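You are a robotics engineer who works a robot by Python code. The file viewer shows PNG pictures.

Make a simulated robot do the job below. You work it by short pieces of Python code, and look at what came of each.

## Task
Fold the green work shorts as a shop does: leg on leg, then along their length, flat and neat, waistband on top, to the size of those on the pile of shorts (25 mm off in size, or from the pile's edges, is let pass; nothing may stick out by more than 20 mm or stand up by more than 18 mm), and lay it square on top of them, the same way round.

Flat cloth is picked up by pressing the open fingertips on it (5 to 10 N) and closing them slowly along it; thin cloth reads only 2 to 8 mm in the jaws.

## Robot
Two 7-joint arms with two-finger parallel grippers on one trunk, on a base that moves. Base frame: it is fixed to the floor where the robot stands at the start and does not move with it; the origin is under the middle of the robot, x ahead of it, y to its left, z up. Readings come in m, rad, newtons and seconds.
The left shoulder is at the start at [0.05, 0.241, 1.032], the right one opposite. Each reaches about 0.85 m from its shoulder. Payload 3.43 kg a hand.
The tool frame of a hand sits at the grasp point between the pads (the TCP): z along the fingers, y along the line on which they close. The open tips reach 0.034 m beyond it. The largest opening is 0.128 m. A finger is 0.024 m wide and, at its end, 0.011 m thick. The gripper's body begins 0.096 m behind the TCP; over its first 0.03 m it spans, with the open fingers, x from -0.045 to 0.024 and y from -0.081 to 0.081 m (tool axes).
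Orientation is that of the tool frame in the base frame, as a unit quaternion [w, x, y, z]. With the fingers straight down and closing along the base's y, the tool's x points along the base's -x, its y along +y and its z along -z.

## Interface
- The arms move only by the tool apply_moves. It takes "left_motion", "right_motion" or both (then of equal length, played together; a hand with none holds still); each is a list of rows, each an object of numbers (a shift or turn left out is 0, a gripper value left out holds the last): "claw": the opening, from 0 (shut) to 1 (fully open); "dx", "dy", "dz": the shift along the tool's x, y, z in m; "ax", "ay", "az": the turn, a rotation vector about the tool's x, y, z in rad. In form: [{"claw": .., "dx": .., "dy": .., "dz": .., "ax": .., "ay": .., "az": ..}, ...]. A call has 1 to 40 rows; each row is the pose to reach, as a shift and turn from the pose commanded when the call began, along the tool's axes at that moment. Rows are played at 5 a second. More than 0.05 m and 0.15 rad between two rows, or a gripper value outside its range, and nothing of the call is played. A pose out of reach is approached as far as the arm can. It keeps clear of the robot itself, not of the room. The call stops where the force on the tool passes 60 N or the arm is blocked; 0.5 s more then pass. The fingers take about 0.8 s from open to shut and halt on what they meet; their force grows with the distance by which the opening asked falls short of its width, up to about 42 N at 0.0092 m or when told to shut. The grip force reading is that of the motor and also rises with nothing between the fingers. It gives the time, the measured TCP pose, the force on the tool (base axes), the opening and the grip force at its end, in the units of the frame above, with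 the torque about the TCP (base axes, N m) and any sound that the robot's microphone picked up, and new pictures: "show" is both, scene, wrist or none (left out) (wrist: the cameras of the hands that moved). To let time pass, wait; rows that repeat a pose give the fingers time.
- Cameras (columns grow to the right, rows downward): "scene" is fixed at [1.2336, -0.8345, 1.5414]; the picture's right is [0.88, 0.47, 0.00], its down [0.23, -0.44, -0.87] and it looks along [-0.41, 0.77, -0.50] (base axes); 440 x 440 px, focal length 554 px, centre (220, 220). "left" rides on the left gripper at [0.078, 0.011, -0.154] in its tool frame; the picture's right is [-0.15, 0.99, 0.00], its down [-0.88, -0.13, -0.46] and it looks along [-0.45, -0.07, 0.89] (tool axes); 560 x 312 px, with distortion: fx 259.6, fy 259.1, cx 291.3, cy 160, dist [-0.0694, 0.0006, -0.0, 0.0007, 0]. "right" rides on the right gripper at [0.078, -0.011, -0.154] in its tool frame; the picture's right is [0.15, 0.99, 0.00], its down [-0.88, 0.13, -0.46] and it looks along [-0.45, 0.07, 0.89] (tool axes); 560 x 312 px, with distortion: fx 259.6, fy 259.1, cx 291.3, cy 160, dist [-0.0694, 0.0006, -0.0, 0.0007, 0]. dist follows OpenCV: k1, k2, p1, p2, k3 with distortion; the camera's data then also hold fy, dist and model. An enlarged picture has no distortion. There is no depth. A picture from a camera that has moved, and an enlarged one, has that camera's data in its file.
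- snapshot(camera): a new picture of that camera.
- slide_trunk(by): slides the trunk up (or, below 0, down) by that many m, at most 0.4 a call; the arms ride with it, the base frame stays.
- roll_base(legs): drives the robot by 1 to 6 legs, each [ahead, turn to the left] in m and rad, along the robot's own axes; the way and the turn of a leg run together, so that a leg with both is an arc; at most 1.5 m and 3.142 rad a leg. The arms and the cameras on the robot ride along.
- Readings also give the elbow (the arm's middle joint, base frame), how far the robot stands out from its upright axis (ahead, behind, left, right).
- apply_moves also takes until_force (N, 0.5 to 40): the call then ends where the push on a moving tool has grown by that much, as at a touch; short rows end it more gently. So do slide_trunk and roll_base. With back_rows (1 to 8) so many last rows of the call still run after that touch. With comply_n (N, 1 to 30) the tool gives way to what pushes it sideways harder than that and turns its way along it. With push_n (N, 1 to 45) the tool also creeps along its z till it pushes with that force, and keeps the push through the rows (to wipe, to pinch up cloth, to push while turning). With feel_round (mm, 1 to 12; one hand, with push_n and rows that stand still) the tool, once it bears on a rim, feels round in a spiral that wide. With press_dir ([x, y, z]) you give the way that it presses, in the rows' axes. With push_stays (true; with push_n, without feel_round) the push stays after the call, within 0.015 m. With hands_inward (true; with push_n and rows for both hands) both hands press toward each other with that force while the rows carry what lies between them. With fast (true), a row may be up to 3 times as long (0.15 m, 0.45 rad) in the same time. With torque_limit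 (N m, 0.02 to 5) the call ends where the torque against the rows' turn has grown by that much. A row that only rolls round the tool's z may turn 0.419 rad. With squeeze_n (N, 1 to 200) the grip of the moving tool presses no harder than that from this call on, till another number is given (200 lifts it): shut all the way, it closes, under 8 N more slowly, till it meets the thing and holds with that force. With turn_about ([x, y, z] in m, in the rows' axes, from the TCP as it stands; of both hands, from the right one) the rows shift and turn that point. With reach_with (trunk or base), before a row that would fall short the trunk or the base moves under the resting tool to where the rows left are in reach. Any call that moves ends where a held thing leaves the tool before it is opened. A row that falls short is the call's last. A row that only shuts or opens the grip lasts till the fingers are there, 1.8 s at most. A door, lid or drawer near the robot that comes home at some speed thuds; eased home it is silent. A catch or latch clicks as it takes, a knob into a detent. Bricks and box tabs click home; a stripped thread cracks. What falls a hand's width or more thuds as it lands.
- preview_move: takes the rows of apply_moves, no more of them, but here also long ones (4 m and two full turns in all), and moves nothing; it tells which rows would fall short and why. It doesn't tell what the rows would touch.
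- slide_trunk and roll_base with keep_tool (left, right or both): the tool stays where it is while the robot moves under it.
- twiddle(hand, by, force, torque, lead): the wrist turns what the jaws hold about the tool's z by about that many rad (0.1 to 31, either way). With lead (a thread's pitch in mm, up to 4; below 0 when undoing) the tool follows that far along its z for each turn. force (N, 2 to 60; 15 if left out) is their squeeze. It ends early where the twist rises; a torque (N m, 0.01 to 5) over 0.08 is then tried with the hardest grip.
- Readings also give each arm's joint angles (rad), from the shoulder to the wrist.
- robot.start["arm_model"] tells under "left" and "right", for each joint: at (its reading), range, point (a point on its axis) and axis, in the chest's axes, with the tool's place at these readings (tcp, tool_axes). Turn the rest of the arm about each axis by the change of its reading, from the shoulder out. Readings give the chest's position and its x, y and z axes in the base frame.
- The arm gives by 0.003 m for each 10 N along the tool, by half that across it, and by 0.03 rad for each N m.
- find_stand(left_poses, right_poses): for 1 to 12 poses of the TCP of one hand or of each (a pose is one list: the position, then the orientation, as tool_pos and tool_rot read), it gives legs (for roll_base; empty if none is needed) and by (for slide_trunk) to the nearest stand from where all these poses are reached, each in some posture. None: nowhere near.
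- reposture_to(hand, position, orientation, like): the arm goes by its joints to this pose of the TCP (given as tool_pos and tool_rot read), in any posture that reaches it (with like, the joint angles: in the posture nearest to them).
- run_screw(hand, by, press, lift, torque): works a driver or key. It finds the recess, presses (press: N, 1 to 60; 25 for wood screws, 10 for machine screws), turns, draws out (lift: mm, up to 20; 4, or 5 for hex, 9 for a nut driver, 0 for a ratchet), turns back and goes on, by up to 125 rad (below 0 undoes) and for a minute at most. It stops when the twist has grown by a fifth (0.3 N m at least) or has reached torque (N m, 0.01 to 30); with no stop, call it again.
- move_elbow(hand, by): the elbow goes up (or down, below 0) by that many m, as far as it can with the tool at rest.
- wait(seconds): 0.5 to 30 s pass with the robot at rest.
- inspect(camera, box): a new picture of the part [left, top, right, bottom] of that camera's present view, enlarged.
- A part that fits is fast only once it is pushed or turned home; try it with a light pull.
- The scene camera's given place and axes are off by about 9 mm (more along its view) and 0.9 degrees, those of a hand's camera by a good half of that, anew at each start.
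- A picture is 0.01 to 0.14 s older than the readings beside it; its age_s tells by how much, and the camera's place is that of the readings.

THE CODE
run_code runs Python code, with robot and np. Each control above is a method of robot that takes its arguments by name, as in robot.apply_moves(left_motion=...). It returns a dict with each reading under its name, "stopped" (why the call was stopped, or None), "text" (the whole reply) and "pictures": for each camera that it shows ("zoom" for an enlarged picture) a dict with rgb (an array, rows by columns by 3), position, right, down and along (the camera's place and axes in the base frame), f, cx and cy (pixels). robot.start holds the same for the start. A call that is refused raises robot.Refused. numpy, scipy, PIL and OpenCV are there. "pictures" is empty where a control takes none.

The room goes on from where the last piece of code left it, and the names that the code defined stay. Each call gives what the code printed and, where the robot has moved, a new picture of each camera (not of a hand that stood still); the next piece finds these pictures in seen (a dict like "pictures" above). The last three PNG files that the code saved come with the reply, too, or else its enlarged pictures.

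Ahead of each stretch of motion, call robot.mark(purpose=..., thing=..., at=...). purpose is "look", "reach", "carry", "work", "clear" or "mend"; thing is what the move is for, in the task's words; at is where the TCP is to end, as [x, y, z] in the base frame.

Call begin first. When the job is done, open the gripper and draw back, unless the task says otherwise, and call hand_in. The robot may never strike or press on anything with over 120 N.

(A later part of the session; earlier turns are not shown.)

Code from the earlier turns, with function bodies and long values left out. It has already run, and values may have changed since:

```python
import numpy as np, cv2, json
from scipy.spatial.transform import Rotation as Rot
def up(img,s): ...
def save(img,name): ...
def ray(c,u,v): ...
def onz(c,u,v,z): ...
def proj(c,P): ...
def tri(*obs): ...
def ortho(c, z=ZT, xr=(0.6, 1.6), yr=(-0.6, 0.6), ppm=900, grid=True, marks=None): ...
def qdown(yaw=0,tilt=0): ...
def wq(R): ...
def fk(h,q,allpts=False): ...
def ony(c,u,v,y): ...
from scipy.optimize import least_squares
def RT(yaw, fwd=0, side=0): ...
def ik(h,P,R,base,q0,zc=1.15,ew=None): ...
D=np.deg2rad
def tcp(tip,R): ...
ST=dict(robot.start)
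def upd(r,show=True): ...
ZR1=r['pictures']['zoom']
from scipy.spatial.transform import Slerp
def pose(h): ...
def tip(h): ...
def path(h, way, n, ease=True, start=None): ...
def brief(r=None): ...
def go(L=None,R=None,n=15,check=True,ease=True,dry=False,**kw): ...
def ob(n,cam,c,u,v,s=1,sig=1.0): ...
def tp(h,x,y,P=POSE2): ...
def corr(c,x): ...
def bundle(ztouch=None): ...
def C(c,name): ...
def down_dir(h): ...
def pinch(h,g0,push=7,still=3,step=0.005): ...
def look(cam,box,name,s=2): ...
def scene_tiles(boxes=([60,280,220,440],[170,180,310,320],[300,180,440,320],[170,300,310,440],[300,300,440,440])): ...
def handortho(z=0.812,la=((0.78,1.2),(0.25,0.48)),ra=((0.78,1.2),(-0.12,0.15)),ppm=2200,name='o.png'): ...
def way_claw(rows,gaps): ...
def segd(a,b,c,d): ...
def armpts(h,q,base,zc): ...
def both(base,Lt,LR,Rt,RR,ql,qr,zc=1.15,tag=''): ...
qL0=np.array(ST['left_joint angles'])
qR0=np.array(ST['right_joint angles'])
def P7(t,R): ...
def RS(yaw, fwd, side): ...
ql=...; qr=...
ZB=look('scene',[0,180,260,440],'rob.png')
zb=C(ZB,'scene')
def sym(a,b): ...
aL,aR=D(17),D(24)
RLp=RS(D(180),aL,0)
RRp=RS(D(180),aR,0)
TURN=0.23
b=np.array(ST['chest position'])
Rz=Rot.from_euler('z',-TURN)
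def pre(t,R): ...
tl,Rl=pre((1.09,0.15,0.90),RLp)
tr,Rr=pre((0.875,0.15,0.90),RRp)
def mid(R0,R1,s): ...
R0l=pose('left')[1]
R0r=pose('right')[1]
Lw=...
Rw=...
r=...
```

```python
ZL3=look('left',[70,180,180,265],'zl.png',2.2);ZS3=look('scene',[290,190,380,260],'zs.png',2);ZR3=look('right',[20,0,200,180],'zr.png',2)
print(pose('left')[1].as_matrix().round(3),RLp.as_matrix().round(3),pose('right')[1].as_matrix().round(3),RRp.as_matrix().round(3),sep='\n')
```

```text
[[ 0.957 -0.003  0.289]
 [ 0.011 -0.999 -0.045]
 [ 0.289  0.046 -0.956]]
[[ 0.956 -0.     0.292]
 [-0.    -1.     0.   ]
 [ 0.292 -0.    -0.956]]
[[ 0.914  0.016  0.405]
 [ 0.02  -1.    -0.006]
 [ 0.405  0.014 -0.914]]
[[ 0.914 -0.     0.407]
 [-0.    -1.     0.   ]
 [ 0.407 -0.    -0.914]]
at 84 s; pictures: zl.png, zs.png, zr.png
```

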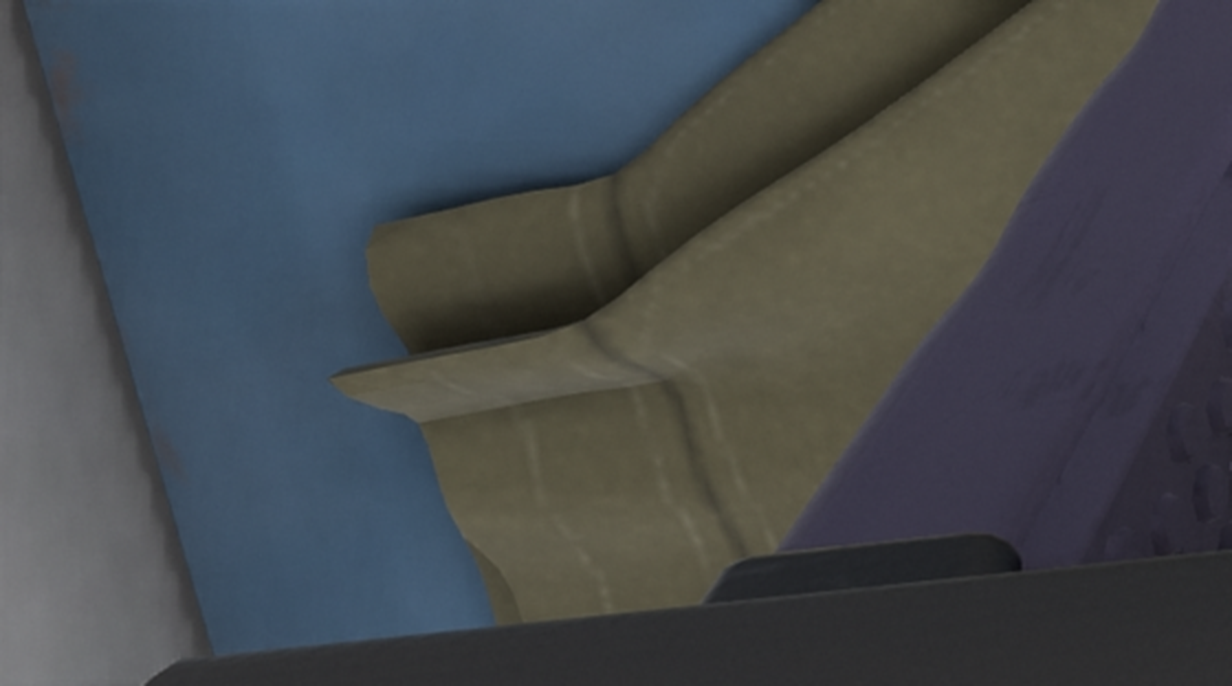

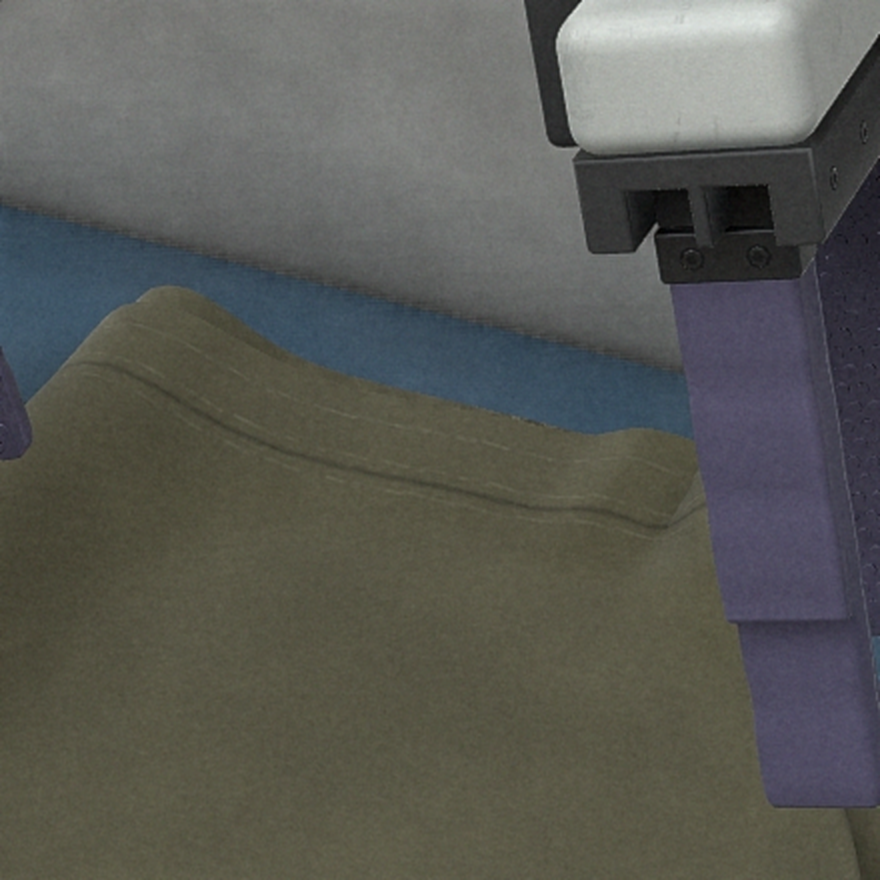

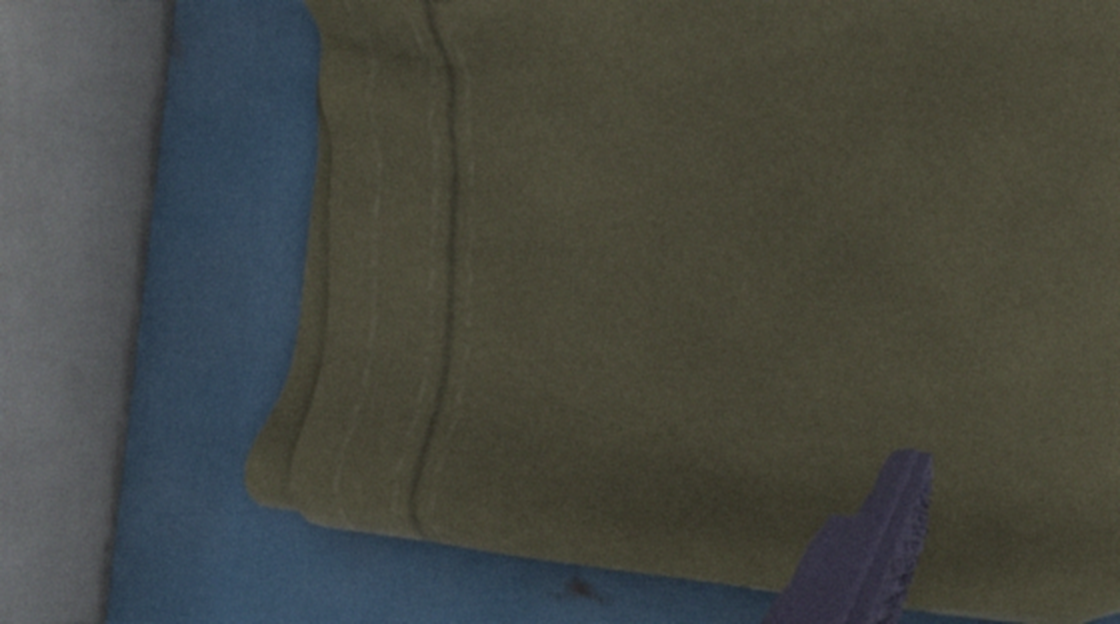

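```python
yaw=D(1.8)
RLp=Rot.from_euler('z',yaw)*RS(D(180),aL,0);RRp=Rot.from_euler('z',yaw)*RS(D(180),aR,0)
robot.mark(purpose='reach',thing='green work shorts: both ends of the lengthwise fold line',at=[1.078,0.158,0.842])
r=go(L=[((1.088,0.158,0.822),RLp)],R=[((0.875,0.151,0.824),RRp)],n=8)
if r is not None:
    print(pose('left')[1].as_matrix().round(3),pose('right')[1].as_matrix().round(3),sep='\n')
    for h in('left','right'):
        r=robot.apply_moves(**{h+'_motion':[{}]*8},push_n=8,press_dir=down_dir(h));upd(r,False);brief(r)
    look('scene',[230,210,410,390],'zs.png');
```

```text
stopped: None | t 85.9 | ["left joints allow a turn about the tool's z of: [0.349, -5.411]", "right joints allow a turn about the tool's z of: [1.222, -0.349]", 'stops so far: 1']
left tip [1.0873 0.1589 0.8217] F [0.4, 1.3, -0.7] gap 0.069 0.1 elbow [0.746, 0.285, 1.15] q [1.588, 0.278, -1.869, 1.058, 1.559, -1.075, -2.525]
right tip [0.8745 0.1513 0.8241] F [0.5, 0.4, -1.3] gap 0.069 0.0 elbow [0.831, -0.141, 1.119] q [1.473, -0.314, -1.74, 1.304, -2.032, 1.532, 1.871]
chest [0.4734, -0.0962, 1.1509] [0.4747, -0.0952, 0.236]
[[ 0.956  0.03   0.293]
 [ 0.029 -1.     0.008]
 [ 0.293  0.    -0.956]]
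[[ 0.912  0.033  0.409]
 [ 0.03  -0.999  0.013]
 [ 0.409  0.001 -0.913]]
stopped: None | t 87.7 | ["left joints allow a turn about the tool's z of: [0.349, -5.585]", 'stops so far: 1']
left tip [1.088  0.1588 0.8072] F [-0.4, 3.1, 7.7] gap 0.069 0.1 elbow [0.746, 0.283, 1.141] q [1.557, 0.269, -1.871, 1.04, 1.538, -1.051, -2.527]
right tip [0.8742 0.151  0.8243] F [0.4, 0.5, -1.3] gap 0.069 0.0 elbow [0.831, -0.141, 1.119] q [1.473, -0.314, -1.742, 1.304, -2.032, 1.531, 1.873]
chest [0.4726, -0.0965, 1.151] [0.4747, -0.0952, 0.236]
stopped: None | t 89.5 | ["right joints allow a turn about the tool's z of: [1.222, 0.0]", 'stops so far: 1']
left tip [1.088  0.1587 0.8073] F [-0.1, 3.2, 7.1] gap 0.069 0.0 elbow [0.747, 0.283, 1.141] q [1.555, 0.269, -1.871, 1.038, 1.536, -1.049, -2.527]
right tip [0.8743 0.1513 0.8086] F [2.9, 0.8, 8.7] gap 0.0689 0.0 elbow [0.828, -0.141, 1.106] q [1.426, -0.318, -1.754, 1.286, -2.077, 1.52, 1.873]
chest [0.4723, -0.0969, 1.1515] [0.4747, -0.0952, 0.236]
at 90 s; pictures: scene, right, left, zs.png
```

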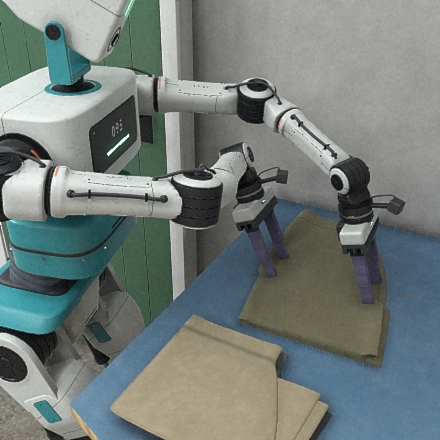

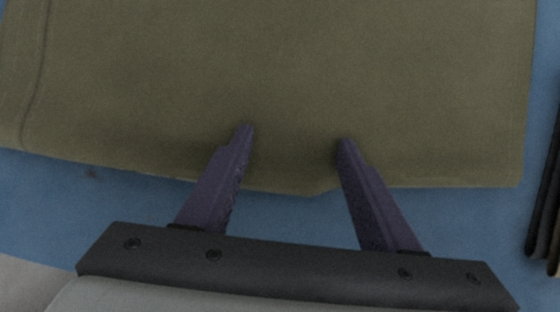

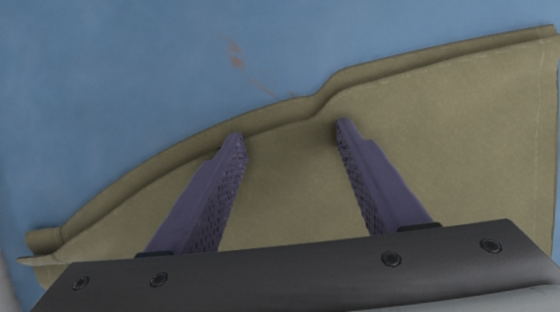

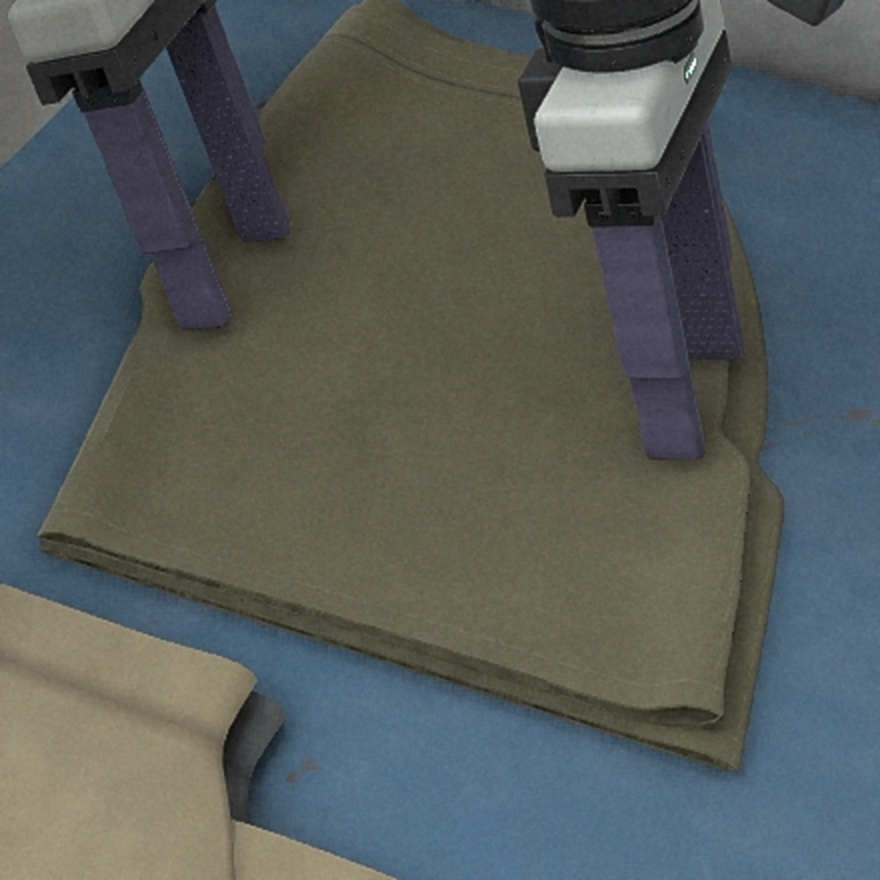

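```python
robot.mark(purpose='work',thing='green work shorts: pinch up the lengthwise fold line',at=[1.078,0.158,0.84])
gs=[0.064,0.059,0.054,0.049,0.044,0.039,0.034,0.029,0.024,0.019,0.0,0.0]
rows=[{'claw':g/0.128} for g in gs]
r=robot.apply_moves(left_motion=rows,right_motion=[dict(x) for x in rows],squeeze_n=22);upd(r,False);brief(r)
look('scene',[230,210,410,390],'zs.png');look('scene',[335,255,408,328],'zs2.png');look('left',[190,50,410,190],'zl.png');
```

```text
stopped: None | t 99.9 | ["left joints allow a turn about the tool's z of: [0.349, -5.585]", "right joints allow a turn about the tool's z of: [1.222, 0.0]", 'stops so far: 1']
left tip [1.0881 0.1586 0.808 ] F [-0.1, 1.8, 9.2] gap 0.0119 19.8 elbow [0.746, 0.283, 1.14] q [1.553, 0.271, -1.864, 1.04, 1.525, -1.054, -2.519]
right tip [0.8749 0.152  0.8095] F [3.7, 2.0, 8.7] gap 0.0106 20.6 elbow [0.828, -0.141, 1.107] q [1.428, -0.318, -1.752, 1.285, -2.077, 1.518, 1.871]
chest [0.4721, -0.0969, 1.1514] [0.4747, -0.0952, 0.236]
at 100 s; pictures: scene, right, left, zs.png, zs2.png, zl.png
```

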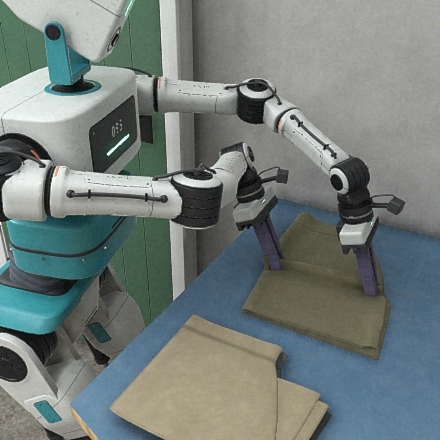

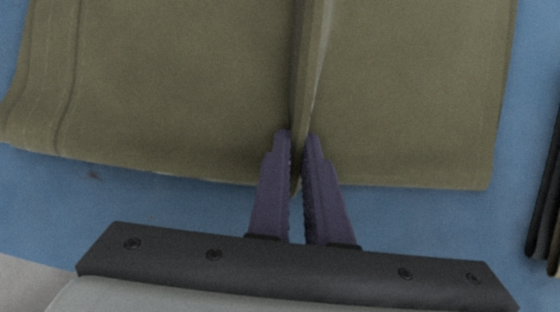

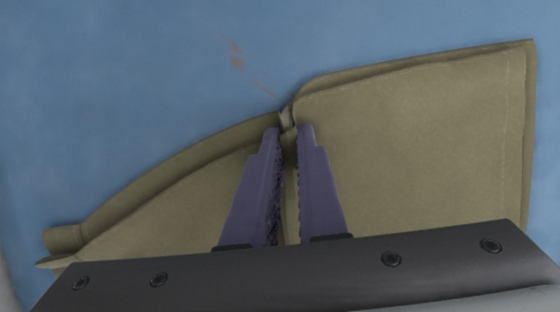

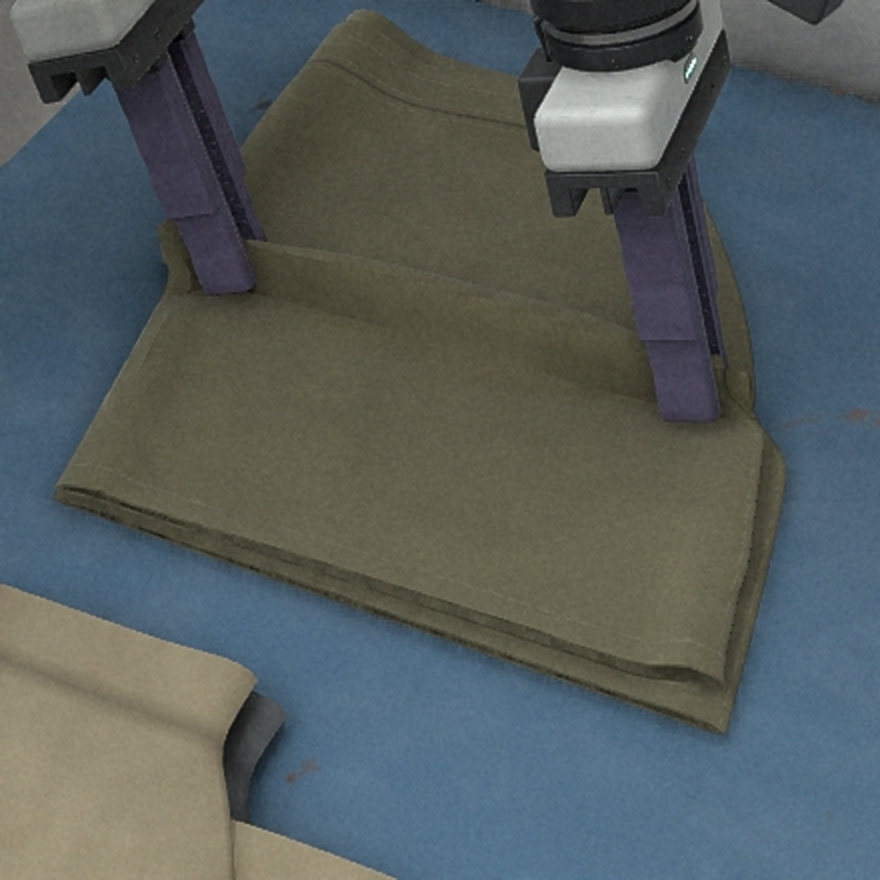

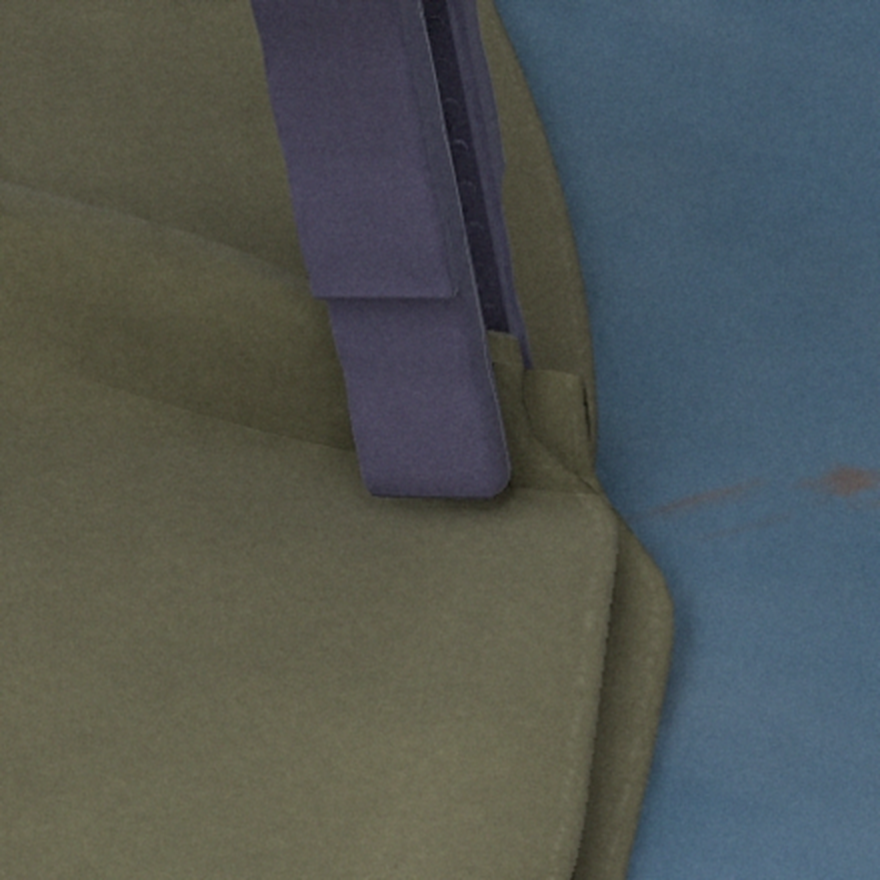

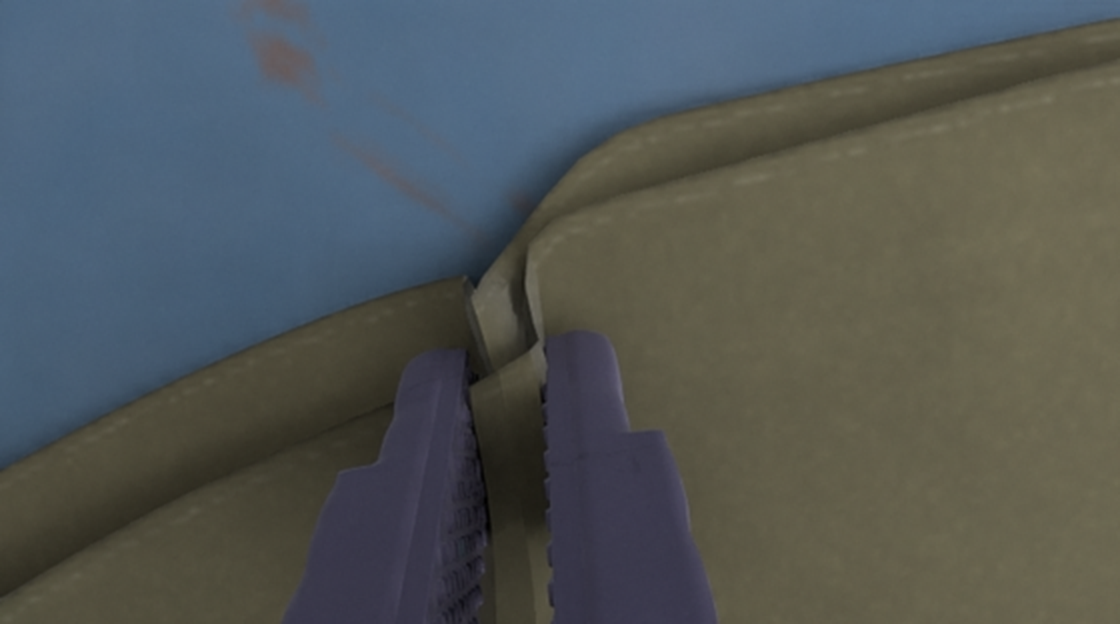

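```python
TL0=tip('left');TR0=tip('right')
def carry(pts,n,**kw):
    # pts: (dx, mean y, z, side tilt in degrees)
    ym=(TL0[1]+TR0[1])/2
    L=[((TL0[0]+dx,TL0[1]-ym+y,z),Rot.from_euler('z',yaw)*RS(D(180),aL,D(s))) for dx,y,z,s in pts]
    R=[((TR0[0]+dx,TR0[1]-ym+y,z+0.0015),Rot.from_euler('z',yaw)*RS(D(180),aR,D(s))) for dx,y,z,s in pts]
    return go(L=L,R=R,n=n,**kw)
robot.mark(purpose='work',thing='green work shorts: lift the fold line so that they fold along their length',at=[1.04,0.03,1.085])
r=carry([(-0.002,0.148,0.87,0),(-0.012,0.115,0.94,0),(-0.027,0.068,1.005,0),(-0.039,0.03,1.055,0)],n=20)
look('scene',[180,130,420,370],'zs.png');
```

```text
stopped: None | t 104.5 | ["left joints allow a turn about the tool's z of: [0.524, -5.411]", "right joints allow a turn about the tool's z of: [1.047, -4.887]", 'stops so far: 1']
left tip [1.0507 0.0335 1.0494] F [-0.9, -0.1, -2.4] gap 0.011 18.7 elbow [0.745, 0.222, 1.267] q [1.963, 0.082, -1.689, 1.079, 1.749, -1.477, -2.351]
right tip [0.838  0.027  1.0524] F [3.0, 2.5, -2.5] gap 0.0094 21.6 elbow [0.844, -0.254, 1.297] q [2.056, 0.058, -1.489, 1.829, -1.452, 1.716, 1.963]
chest [0.4736, -0.0963, 1.1508] [0.4747, -0.0952, 0.236]
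at 105 s; pictures: scene, right, left, zs.png
```

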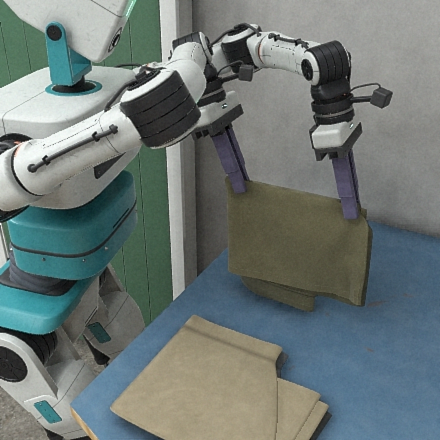

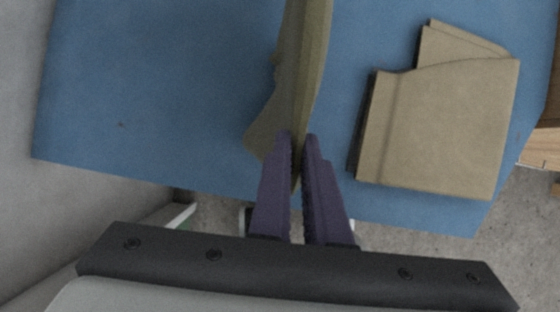

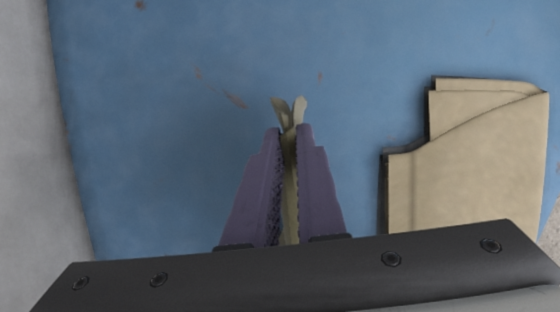

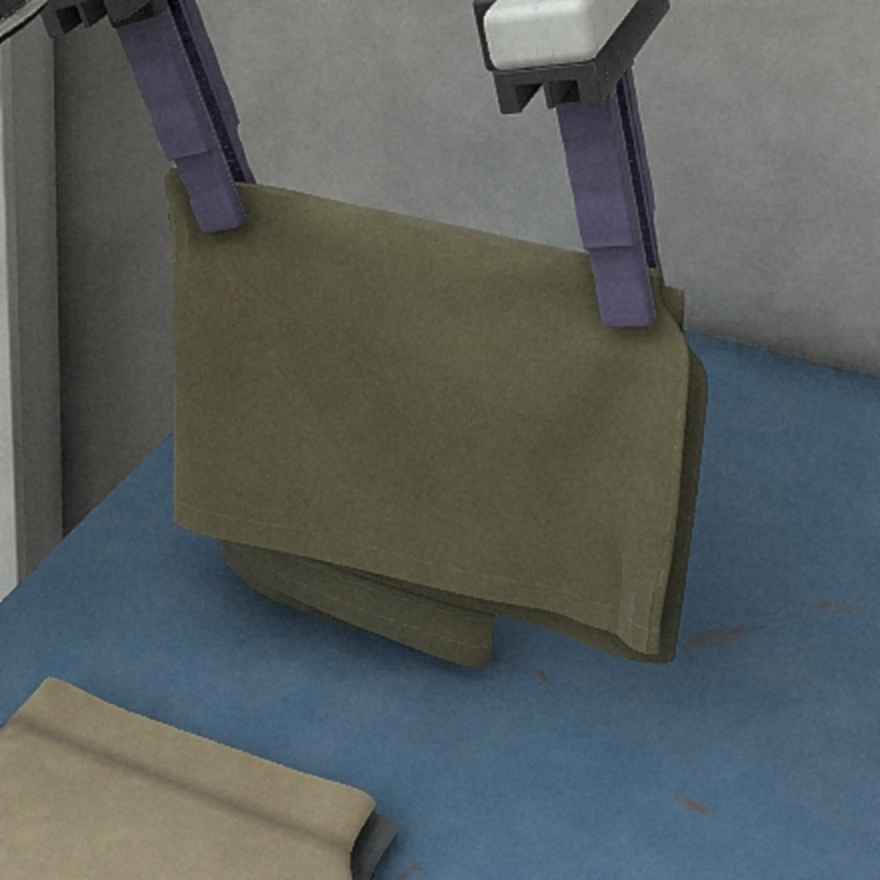

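```python
zs=C(robot.inspect(camera='scene',box=[180,130,420,370])['pictures']['zoom'],'scene')
for n,uv,y in [('hem near',(175,523),0.02),('hem far top leg',(655,655),0.02),('hem far bottom leg',(676,660),0.035),('waist far',(488,667),0.04),('waist near',(240,580),0.07),('apex near',(168,168),0.027),('apex far',(660,268),0.034),('apex far b',(684,290),0.034)]:
    print(n,ony(zs,uv[0]/2,uv[1]/2,y).round(3))
L4=C(seen['left'],'left');R4=C(seen['right'],'right')
a=ortho([L4],z=0.823,xr=(0.74,1.16),yr=(-0.55,-0.05),ppm=1400);b_=ortho([R4],z=0.823,xr=(0.74,1.16),yr=(-0.55,-0.05),ppm=1400)
save(np.hstack([a,b_]),'o.png')
ZR4=look('right',[400,0,560,200],'zr.png')
```

```text
hem near [0.809 0.02  0.853]
hem far top leg [1.088 0.02  0.861]
hem far bottom leg [1.096 0.035 0.85 ]
waist far [0.995 0.04  0.803]
waist near [0.828 0.07  0.786]
apex near [0.799 0.027 1.073]
apex far [1.059 0.034 1.075]
apex far b [1.071 0.034 1.066]
at 107 s; pictures: o.png, zr.png
```

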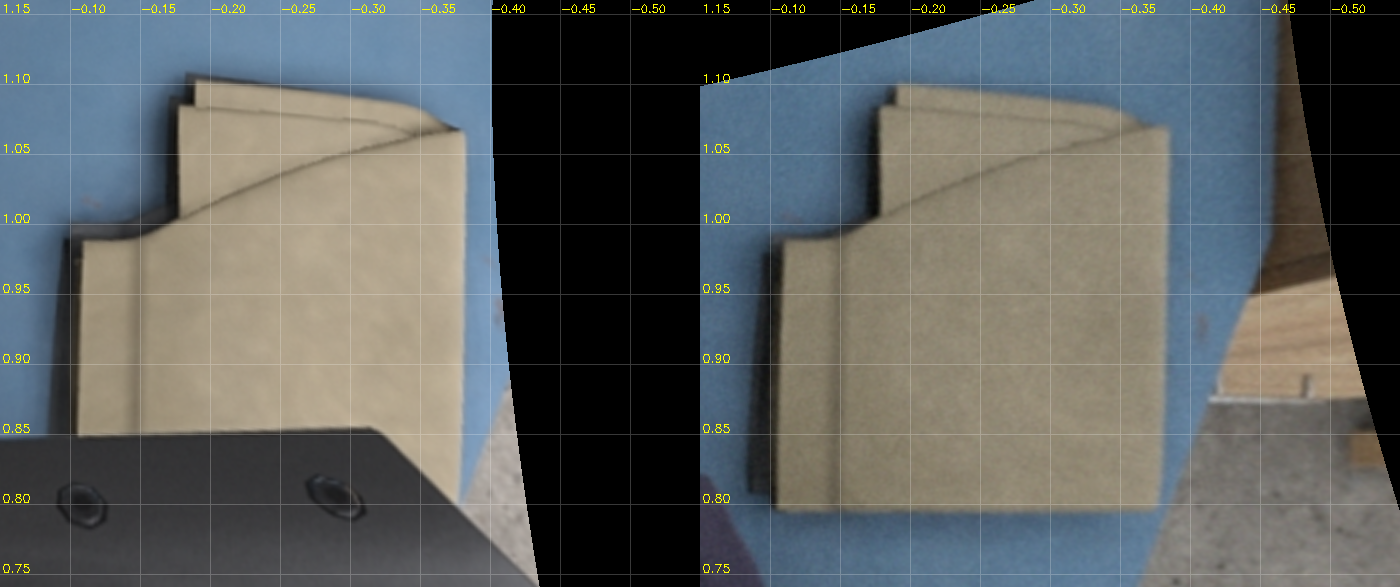

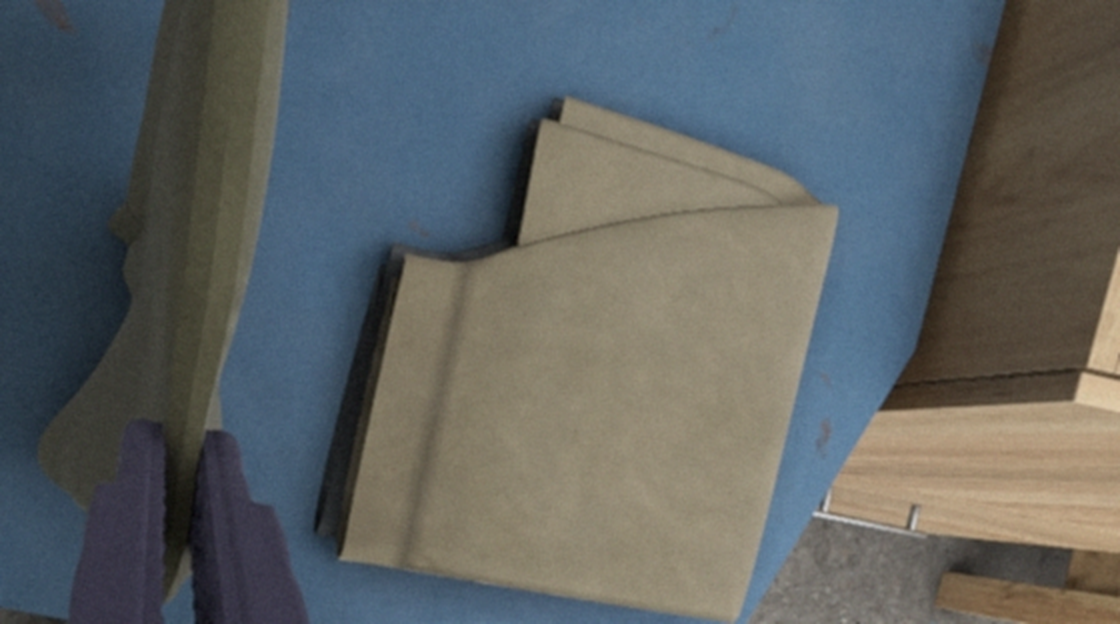

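```python
print('cabinet corner',tri((C(ZR4,'right'),1078/2,402/2),(C(ZR1,'right'),40/2,370/2)))
ql=np.array(ST['left_joint angles']);qr=np.array(ST['right_joint angles'])
for hd,y,z,sd in [(0.05,0.03,1.05,0),(-0.12,0.03,1.05,0),(-0.12,-0.09,1.05,22),(-0.5,-0.09,1.05,22),(-0.8,-0.09,1.05,22),(-0.8,-0.15,1.01,24),(-0.8,-0.25,0.93,28),(-0.8,-0.34,0.845,30),(-0.85,-0.34,0.845,33),(-0.85,-0.37,0.89,30)]:
    ql,qr=both((0.473,-0.096,hd),(1.047,y+0.003,z),RS(D(180),aL,D(sd)),(0.834,y-0.003,z),RS(D(180),aR,D(sd)),ql,qr,tag=f'{y} {z} {sd}')
    A=armpts('right',qr,(0.473,-0.096,hd),1.15);Rb=Rot.from_euler('z',-hd);print('     right wrist rel',Rb.apply(A[2]-[0.473,-0.096,0]).round(2),'elbow',A[1].round(2))
```

```text
cabinet corner (array([ 0.95819008, -0.496344  ,  0.88186797]), [0.0013178371031588886, 0.0013178371031587685])
0.03 1.05 0 [ 0.47 -0.1   0.05] err 0.0 0.0 clear 0.177 Lel [0.77 0.26 1.27] qL [ 2.01  0.39 -1.72  1.37  1.73 -1.49 -2.22] qR [ 2.06 -0.12 -1.47  1.7  -1.48  1.67  1.87]
     right wrist rel [0.26 0.11 1.3 ] elbow [ 0.8  -0.26  1.3 ]
0.03 1.05 0 [ 0.47 -0.1  -0.12] err 0.0 0.0 clear 0.191 Lel [0.8  0.28 1.27] qL [ 2.06  0.65 -1.76  1.58  1.7  -1.53 -2.11] qR [ 2.07 -0.27 -1.44  1.58 -1.5   1.63  1.74]
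     right wrist rel [0.23 0.15 1.3 ] elbow [ 0.76 -0.27  1.29]
-0.09 1.05 22 [ 0.47 -0.1  -0.12] err 0.0 0.0 clear 0.188 Lel [0.83 0.08 1.28] qL [ 2.03 -0.01 -1.85  1.08  1.67 -1.77 -2.1 ] qR [ 1.85  0.41 -1.33  2.22 -1.63  1.4   1.84]
     right wrist rel [ 0.26 -0.06  1.28] elbow [ 0.76 -0.48  1.24]
-0.09 1.05 22 [ 0.47 -0.1  -0.5 ] err 0.0 0.0 clear 0.207 Lel [0.91 0.11 1.29] qL [ 2.16  0.56 -1.95  1.59  1.7  -1.84 -1.82] qR [ 1.82  0.07 -1.33  1.94 -1.62  1.29  1.54]
     right wrist rel [0.26 0.04 1.28] elbow [ 0.66 -0.48  1.23]
-0.09 1.05 22 [ 0.47 -0.1  -0.8 ] err 0.0 0.0 clear 0.192 Lel [0.96 0.12 1.27] qL [ 2.36  1.01 -2.09  1.9   1.68 -1.98 -1.68] qR [ 1.81 -0.2  -1.31  1.73 -1.57  1.24  1.29]
     right wrist rel [0.24 0.12 1.28] elbow [ 0.6  -0.45  1.22]
-0.15 1.01 24 [ 0.47 -0.1  -0.8 ] err 0.0 0.0 clear 0.207 Lel [0.97 0.05 1.27] qL [ 2.19  0.81 -2.1   1.77  1.68 -1.87 -1.61] qR [ 1.68 -0.01 -1.38  1.84 -1.61  1.17  1.19]
     right wrist rel [0.29 0.07 1.24] elbow [ 0.57 -0.5   1.19]
-0.25 0.93 28 [ 0.47 -0.1  -0.8 ] err 0.0 0.0 clear 0.207 Lel [ 0.96 -0.08  1.24] qL [ 1.91  0.45 -2.1   1.38  1.67 -1.77 -1.61] qR [ 1.46  0.28 -1.47  1.87 -1.62  1.04  0.87]
     right wrist rel [ 0.37 -0.01  1.15] elbow [ 0.5  -0.56  1.12]
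-0.34 0.845 30 [ 0.47 -0.1  -0.8 ] err 0.0 0.0 clear 0.207 Lel [ 0.9  -0.19  1.15] qL [ 1.62  0.06 -2.12  0.73  1.64 -1.71 -1.8 ] qR [ 1.27  0.44 -1.49  1.7  -1.55  0.96  0.47]
     right wrist rel [ 0.44 -0.08  1.06] elbow [ 0.45 -0.58  1.07]
-0.34 0.845 33 [ 0.47 -0.1  -0.85] err 0.0 0.0 clear 0.207 Lel [ 0.9  -0.2   1.15] qL [ 1.61  0.1  -2.14  0.74  1.64 -1.75 -1.8 ] qR [ 1.25  0.38 -1.46  1.61 -1.48  0.98  0.37]
     right wrist rel [ 0.45 -0.06  1.05] elbow [ 0.44 -0.57  1.06]
-0.37 0.89 30 [ 0.47 -0.1  -0.85] err 0.0 0.0 clear 0.207 Lel [ 0.89 -0.21  1.17] qL [ 1.66  0.03 -2.11  0.61  1.66 -1.79 -1.87] qR [ 1.35  0.41 -1.42  1.62 -1.43  1.07  0.37]
     right wrist rel [ 0.47 -0.08  1.1 ] elbow [ 0.43 -0.58  1.09]
at 107 s; pictures: none, as the robot has not moved
```

```python
robot.mark(purpose='carry',thing='green work shorts: to the pile of shorts',at=[1.04,-0.35,0.87])
r=robot.roll_base(legs=[[0,-0.29]],keep_tool='both');upd(r,False);brief(r)
if r['stopped'] is None:
    r=carry([(-0.041,-0.085,1.053,22)],n=12)
    if r is not None and r['stopped'] is None:
        r=robot.roll_base(legs=[[0,-0.745]],keep_tool='both');upd(r,False);brief(r)
look('scene',[150,170,410,430],'zs.png');
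```

```text
stopped: None | t 109.9 | ['stops so far: 1']
left tip [1.0508 0.0333 1.049 ] F [0.0, 0.8, -2.4] gap 0.011 19.0 elbow [0.793, 0.269, 1.271] q [2.035, 0.538, -1.754, 1.482, 1.716, -1.511, -2.133]
right tip [0.838  0.0267 1.0521] F [2.6, 0.3, -2.4] gap 0.0094 21.2 elbow [0.777, -0.271, 1.293] q [2.056, -0.209, -1.452, 1.606, -1.497, 1.646, 1.744]
chest [0.4735, -0.0962, 1.1511] [0.4706, -0.0974, -0.057]
stopped: None | t 113.1 | ["left joints allow a turn about the tool's z of: [0.873, -5.236]", "right joints allow a turn about the tool's z of: [1.047, -4.712]", 'stops so far: 1']
left tip [ 1.0465 -0.0817  1.0528] F [-0.1, -0.8, -2.7] gap 0.011 18.8 elbow [0.812, 0.075, 1.28] q [2.018, -0.103, -1.841, 0.977, 1.663, -1.766, -2.142]
right tip [ 0.8335 -0.0887  1.0545] F [1.9, 1.1, -2.0] gap 0.0094 21.8 elbow [0.773, -0.479, 1.24] q [1.871, 0.471, -1.326, 2.255, -1.606, 1.405, 1.848]
chest [0.4734, -0.0963, 1.1517] [0.4706, -0.0974, -0.057]
stopped: None | t 119.8 | ['stops so far: 1']
left tip [ 1.0472 -0.0792  1.0527] F [1.4, 0.2, -2.6] gap 0.011 18.4 elbow [0.957, 0.121, 1.265] q [2.334, 1.033, -2.053, 1.901, 1.67, -2.011, -1.658]
right tip [ 0.8341 -0.087   1.054 ] F [2.8, 1.2, 0.1] gap 0.0094 21.1 elbow [0.597, -0.448, 1.231] q [1.824, -0.211, -1.318, 1.712, -1.539, 1.225, 1.251]
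chest [0.4735, -0.0962, 1.1513] [0.4748, -0.0965, -0.787]
at 120 s; pictures: scene, right, left, zs.png
```

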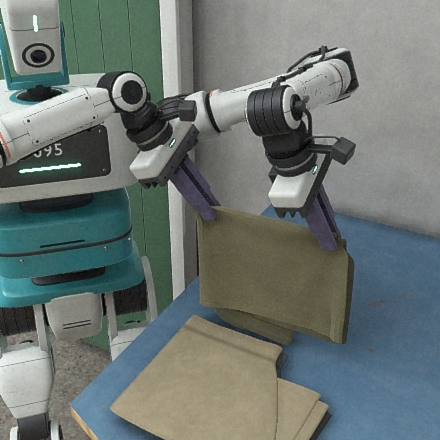

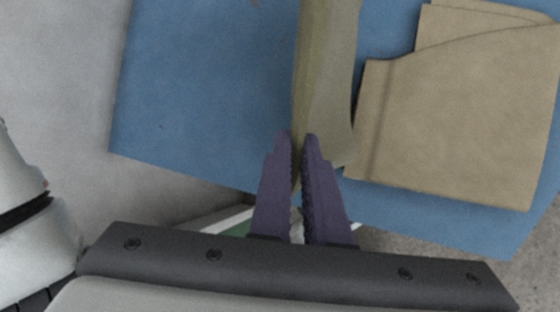

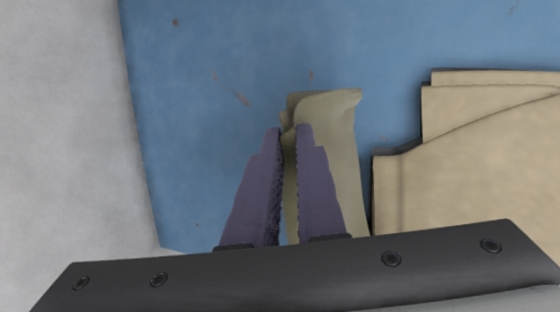

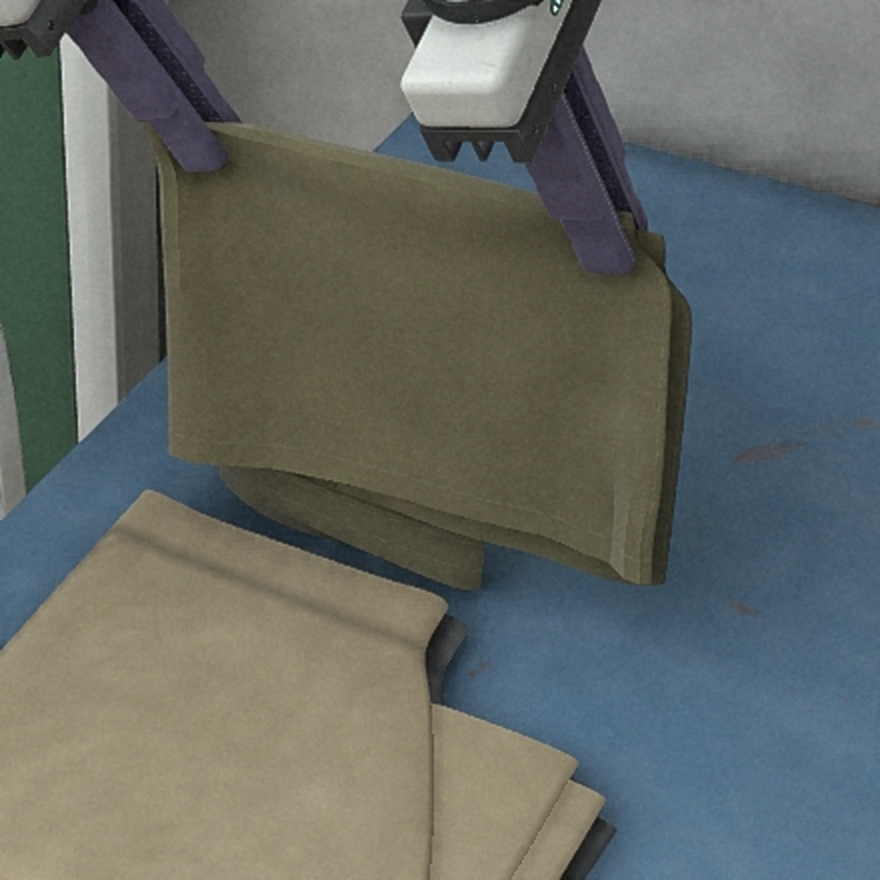

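```python
zs=C(robot.inspect(camera='scene',box=[150,170,410,430])['pictures']['zoom'],'scene')
L5=C(seen['left'],'left');R5=C(seen['right'],'right')
for a in [((L5,361,90),(zs,652/2,583/2)),((L5,361,90),(zs,625/2,578/2)),((L5,288,94),(zs,665/2,583/2)),((R5,352,158),(zs,170/2,455/2))]: print(tri(*a))
look('left',[240,60,420,190],'zl.png');look('right',[250,0,430,200],'zr.png');look('scene',[300,290,373,363],'zs.png');
```

```text
(array([ 1.08925442, -0.1046268 ,  0.87764495]), [0.0021959114612134034, 0.0021959114612132556])
(array([ 1.08273045, -0.10698293,  0.87964575]), [0.0044996185958157825, 0.004499618595815865])
(array([1.0871461 , 0.04508644, 0.75895333]), [0.017866690068696345, 0.017866690068696105])
(array([ 0.82472944, -0.11950165,  0.87238338]), [0.003655288752613538, 0.0036552887526136563])
at 121 s; pictures: zl.png, zr.png, zs.png
```

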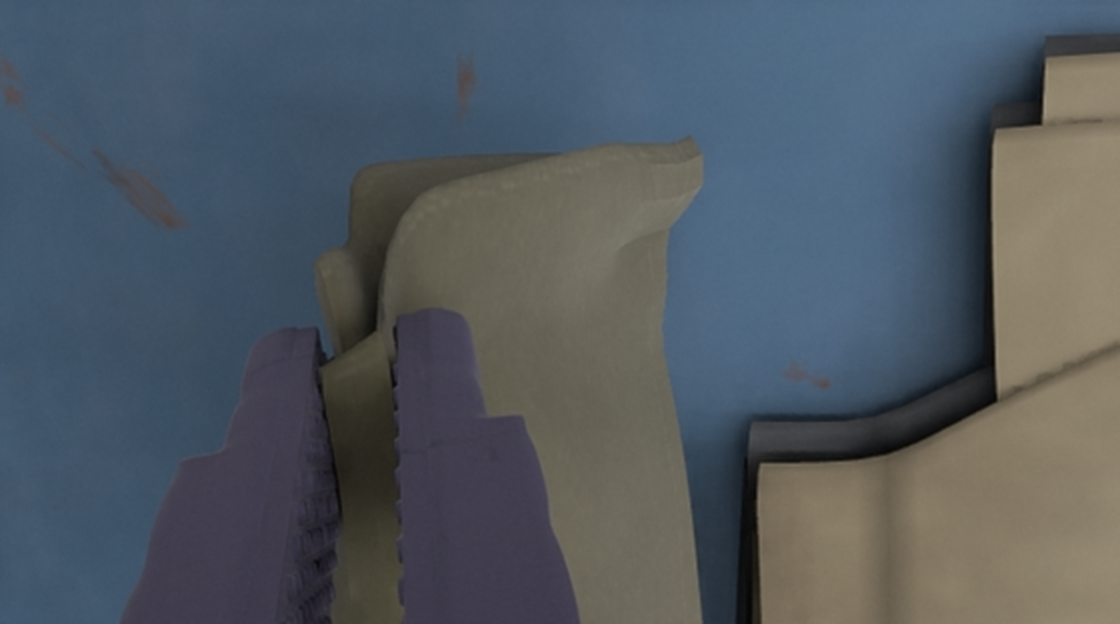

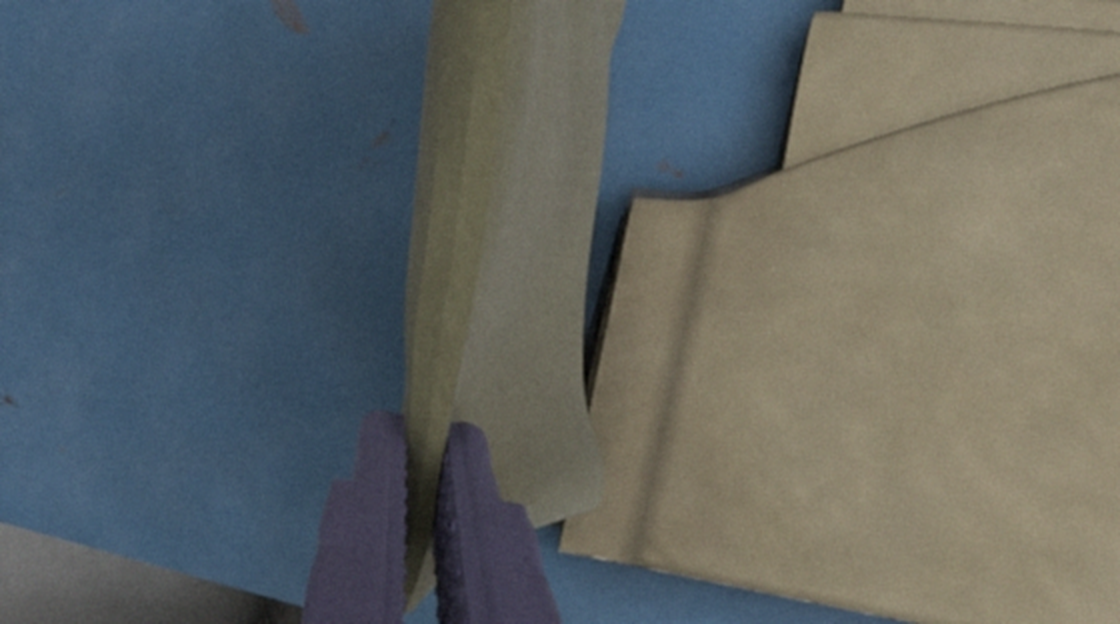

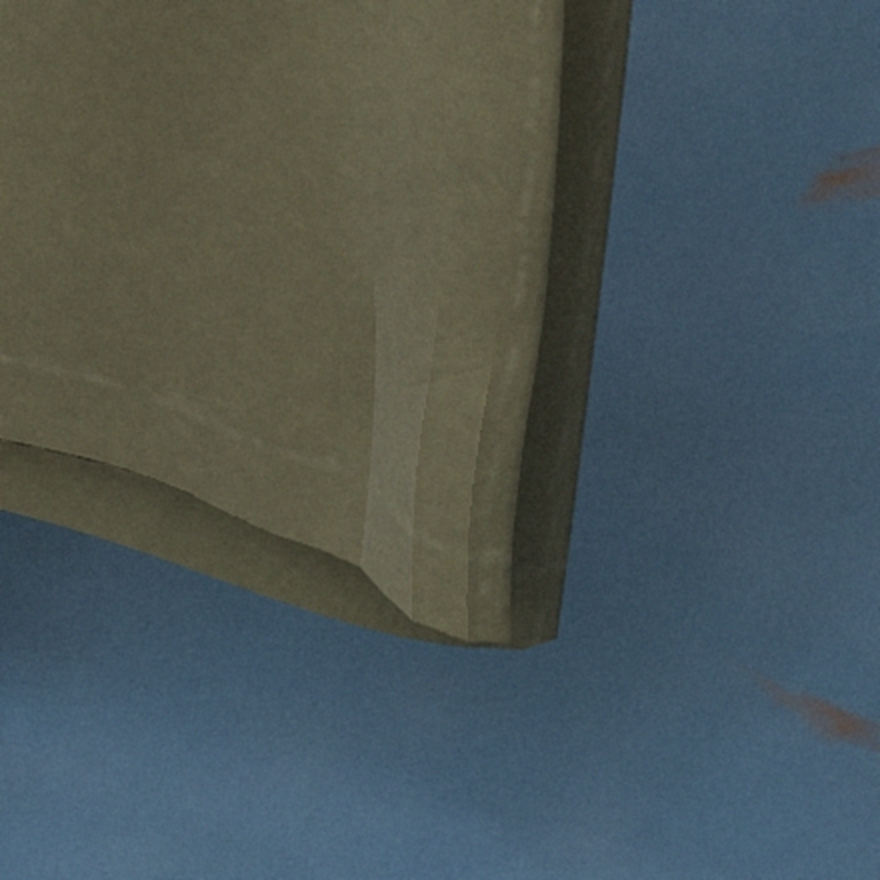

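```python
robot.mark(purpose='carry',thing='green work shorts: lay them on the pile, hems first',at=[1.04,-0.35,0.87])
r=carry([(-0.042,-0.093,1.024,21),(-0.042,-0.110,1.000,22),(-0.042,-0.142,0.990,23),(-0.042,-0.176,0.982,25),(-0.042,-0.208,0.968,26)],n=20)
look('scene',[140,230,350,440],'zs.png');
```

```text
stopped: None | t 125.6 | ["left joints allow a turn about the tool's z of: [1.396, -4.538]", "right joints allow a turn about the tool's z of: [1.92, -3.84]", 'stops so far: 1']
left tip [ 1.0461 -0.2048  0.9677] F [1.0, -0.3, -1.6] gap 0.011 18.6 elbow [0.964, -0.027, 1.262] q [2.037, 0.592, -2.105, 1.559, 1.695, -1.799, -1.571]
right tip [ 0.8328 -0.2117  0.9696] F [1.5, 1.2, -1.0] gap 0.0094 21.4 elbow [0.527, -0.546, 1.156] q [1.578, 0.175, -1.45, 1.878, -1.593, 1.08, 0.986]
chest [0.4735, -0.0963, 1.1516] [0.4748, -0.0965, -0.787]
at 126 s; pictures: scene, right, left, zs.png
```

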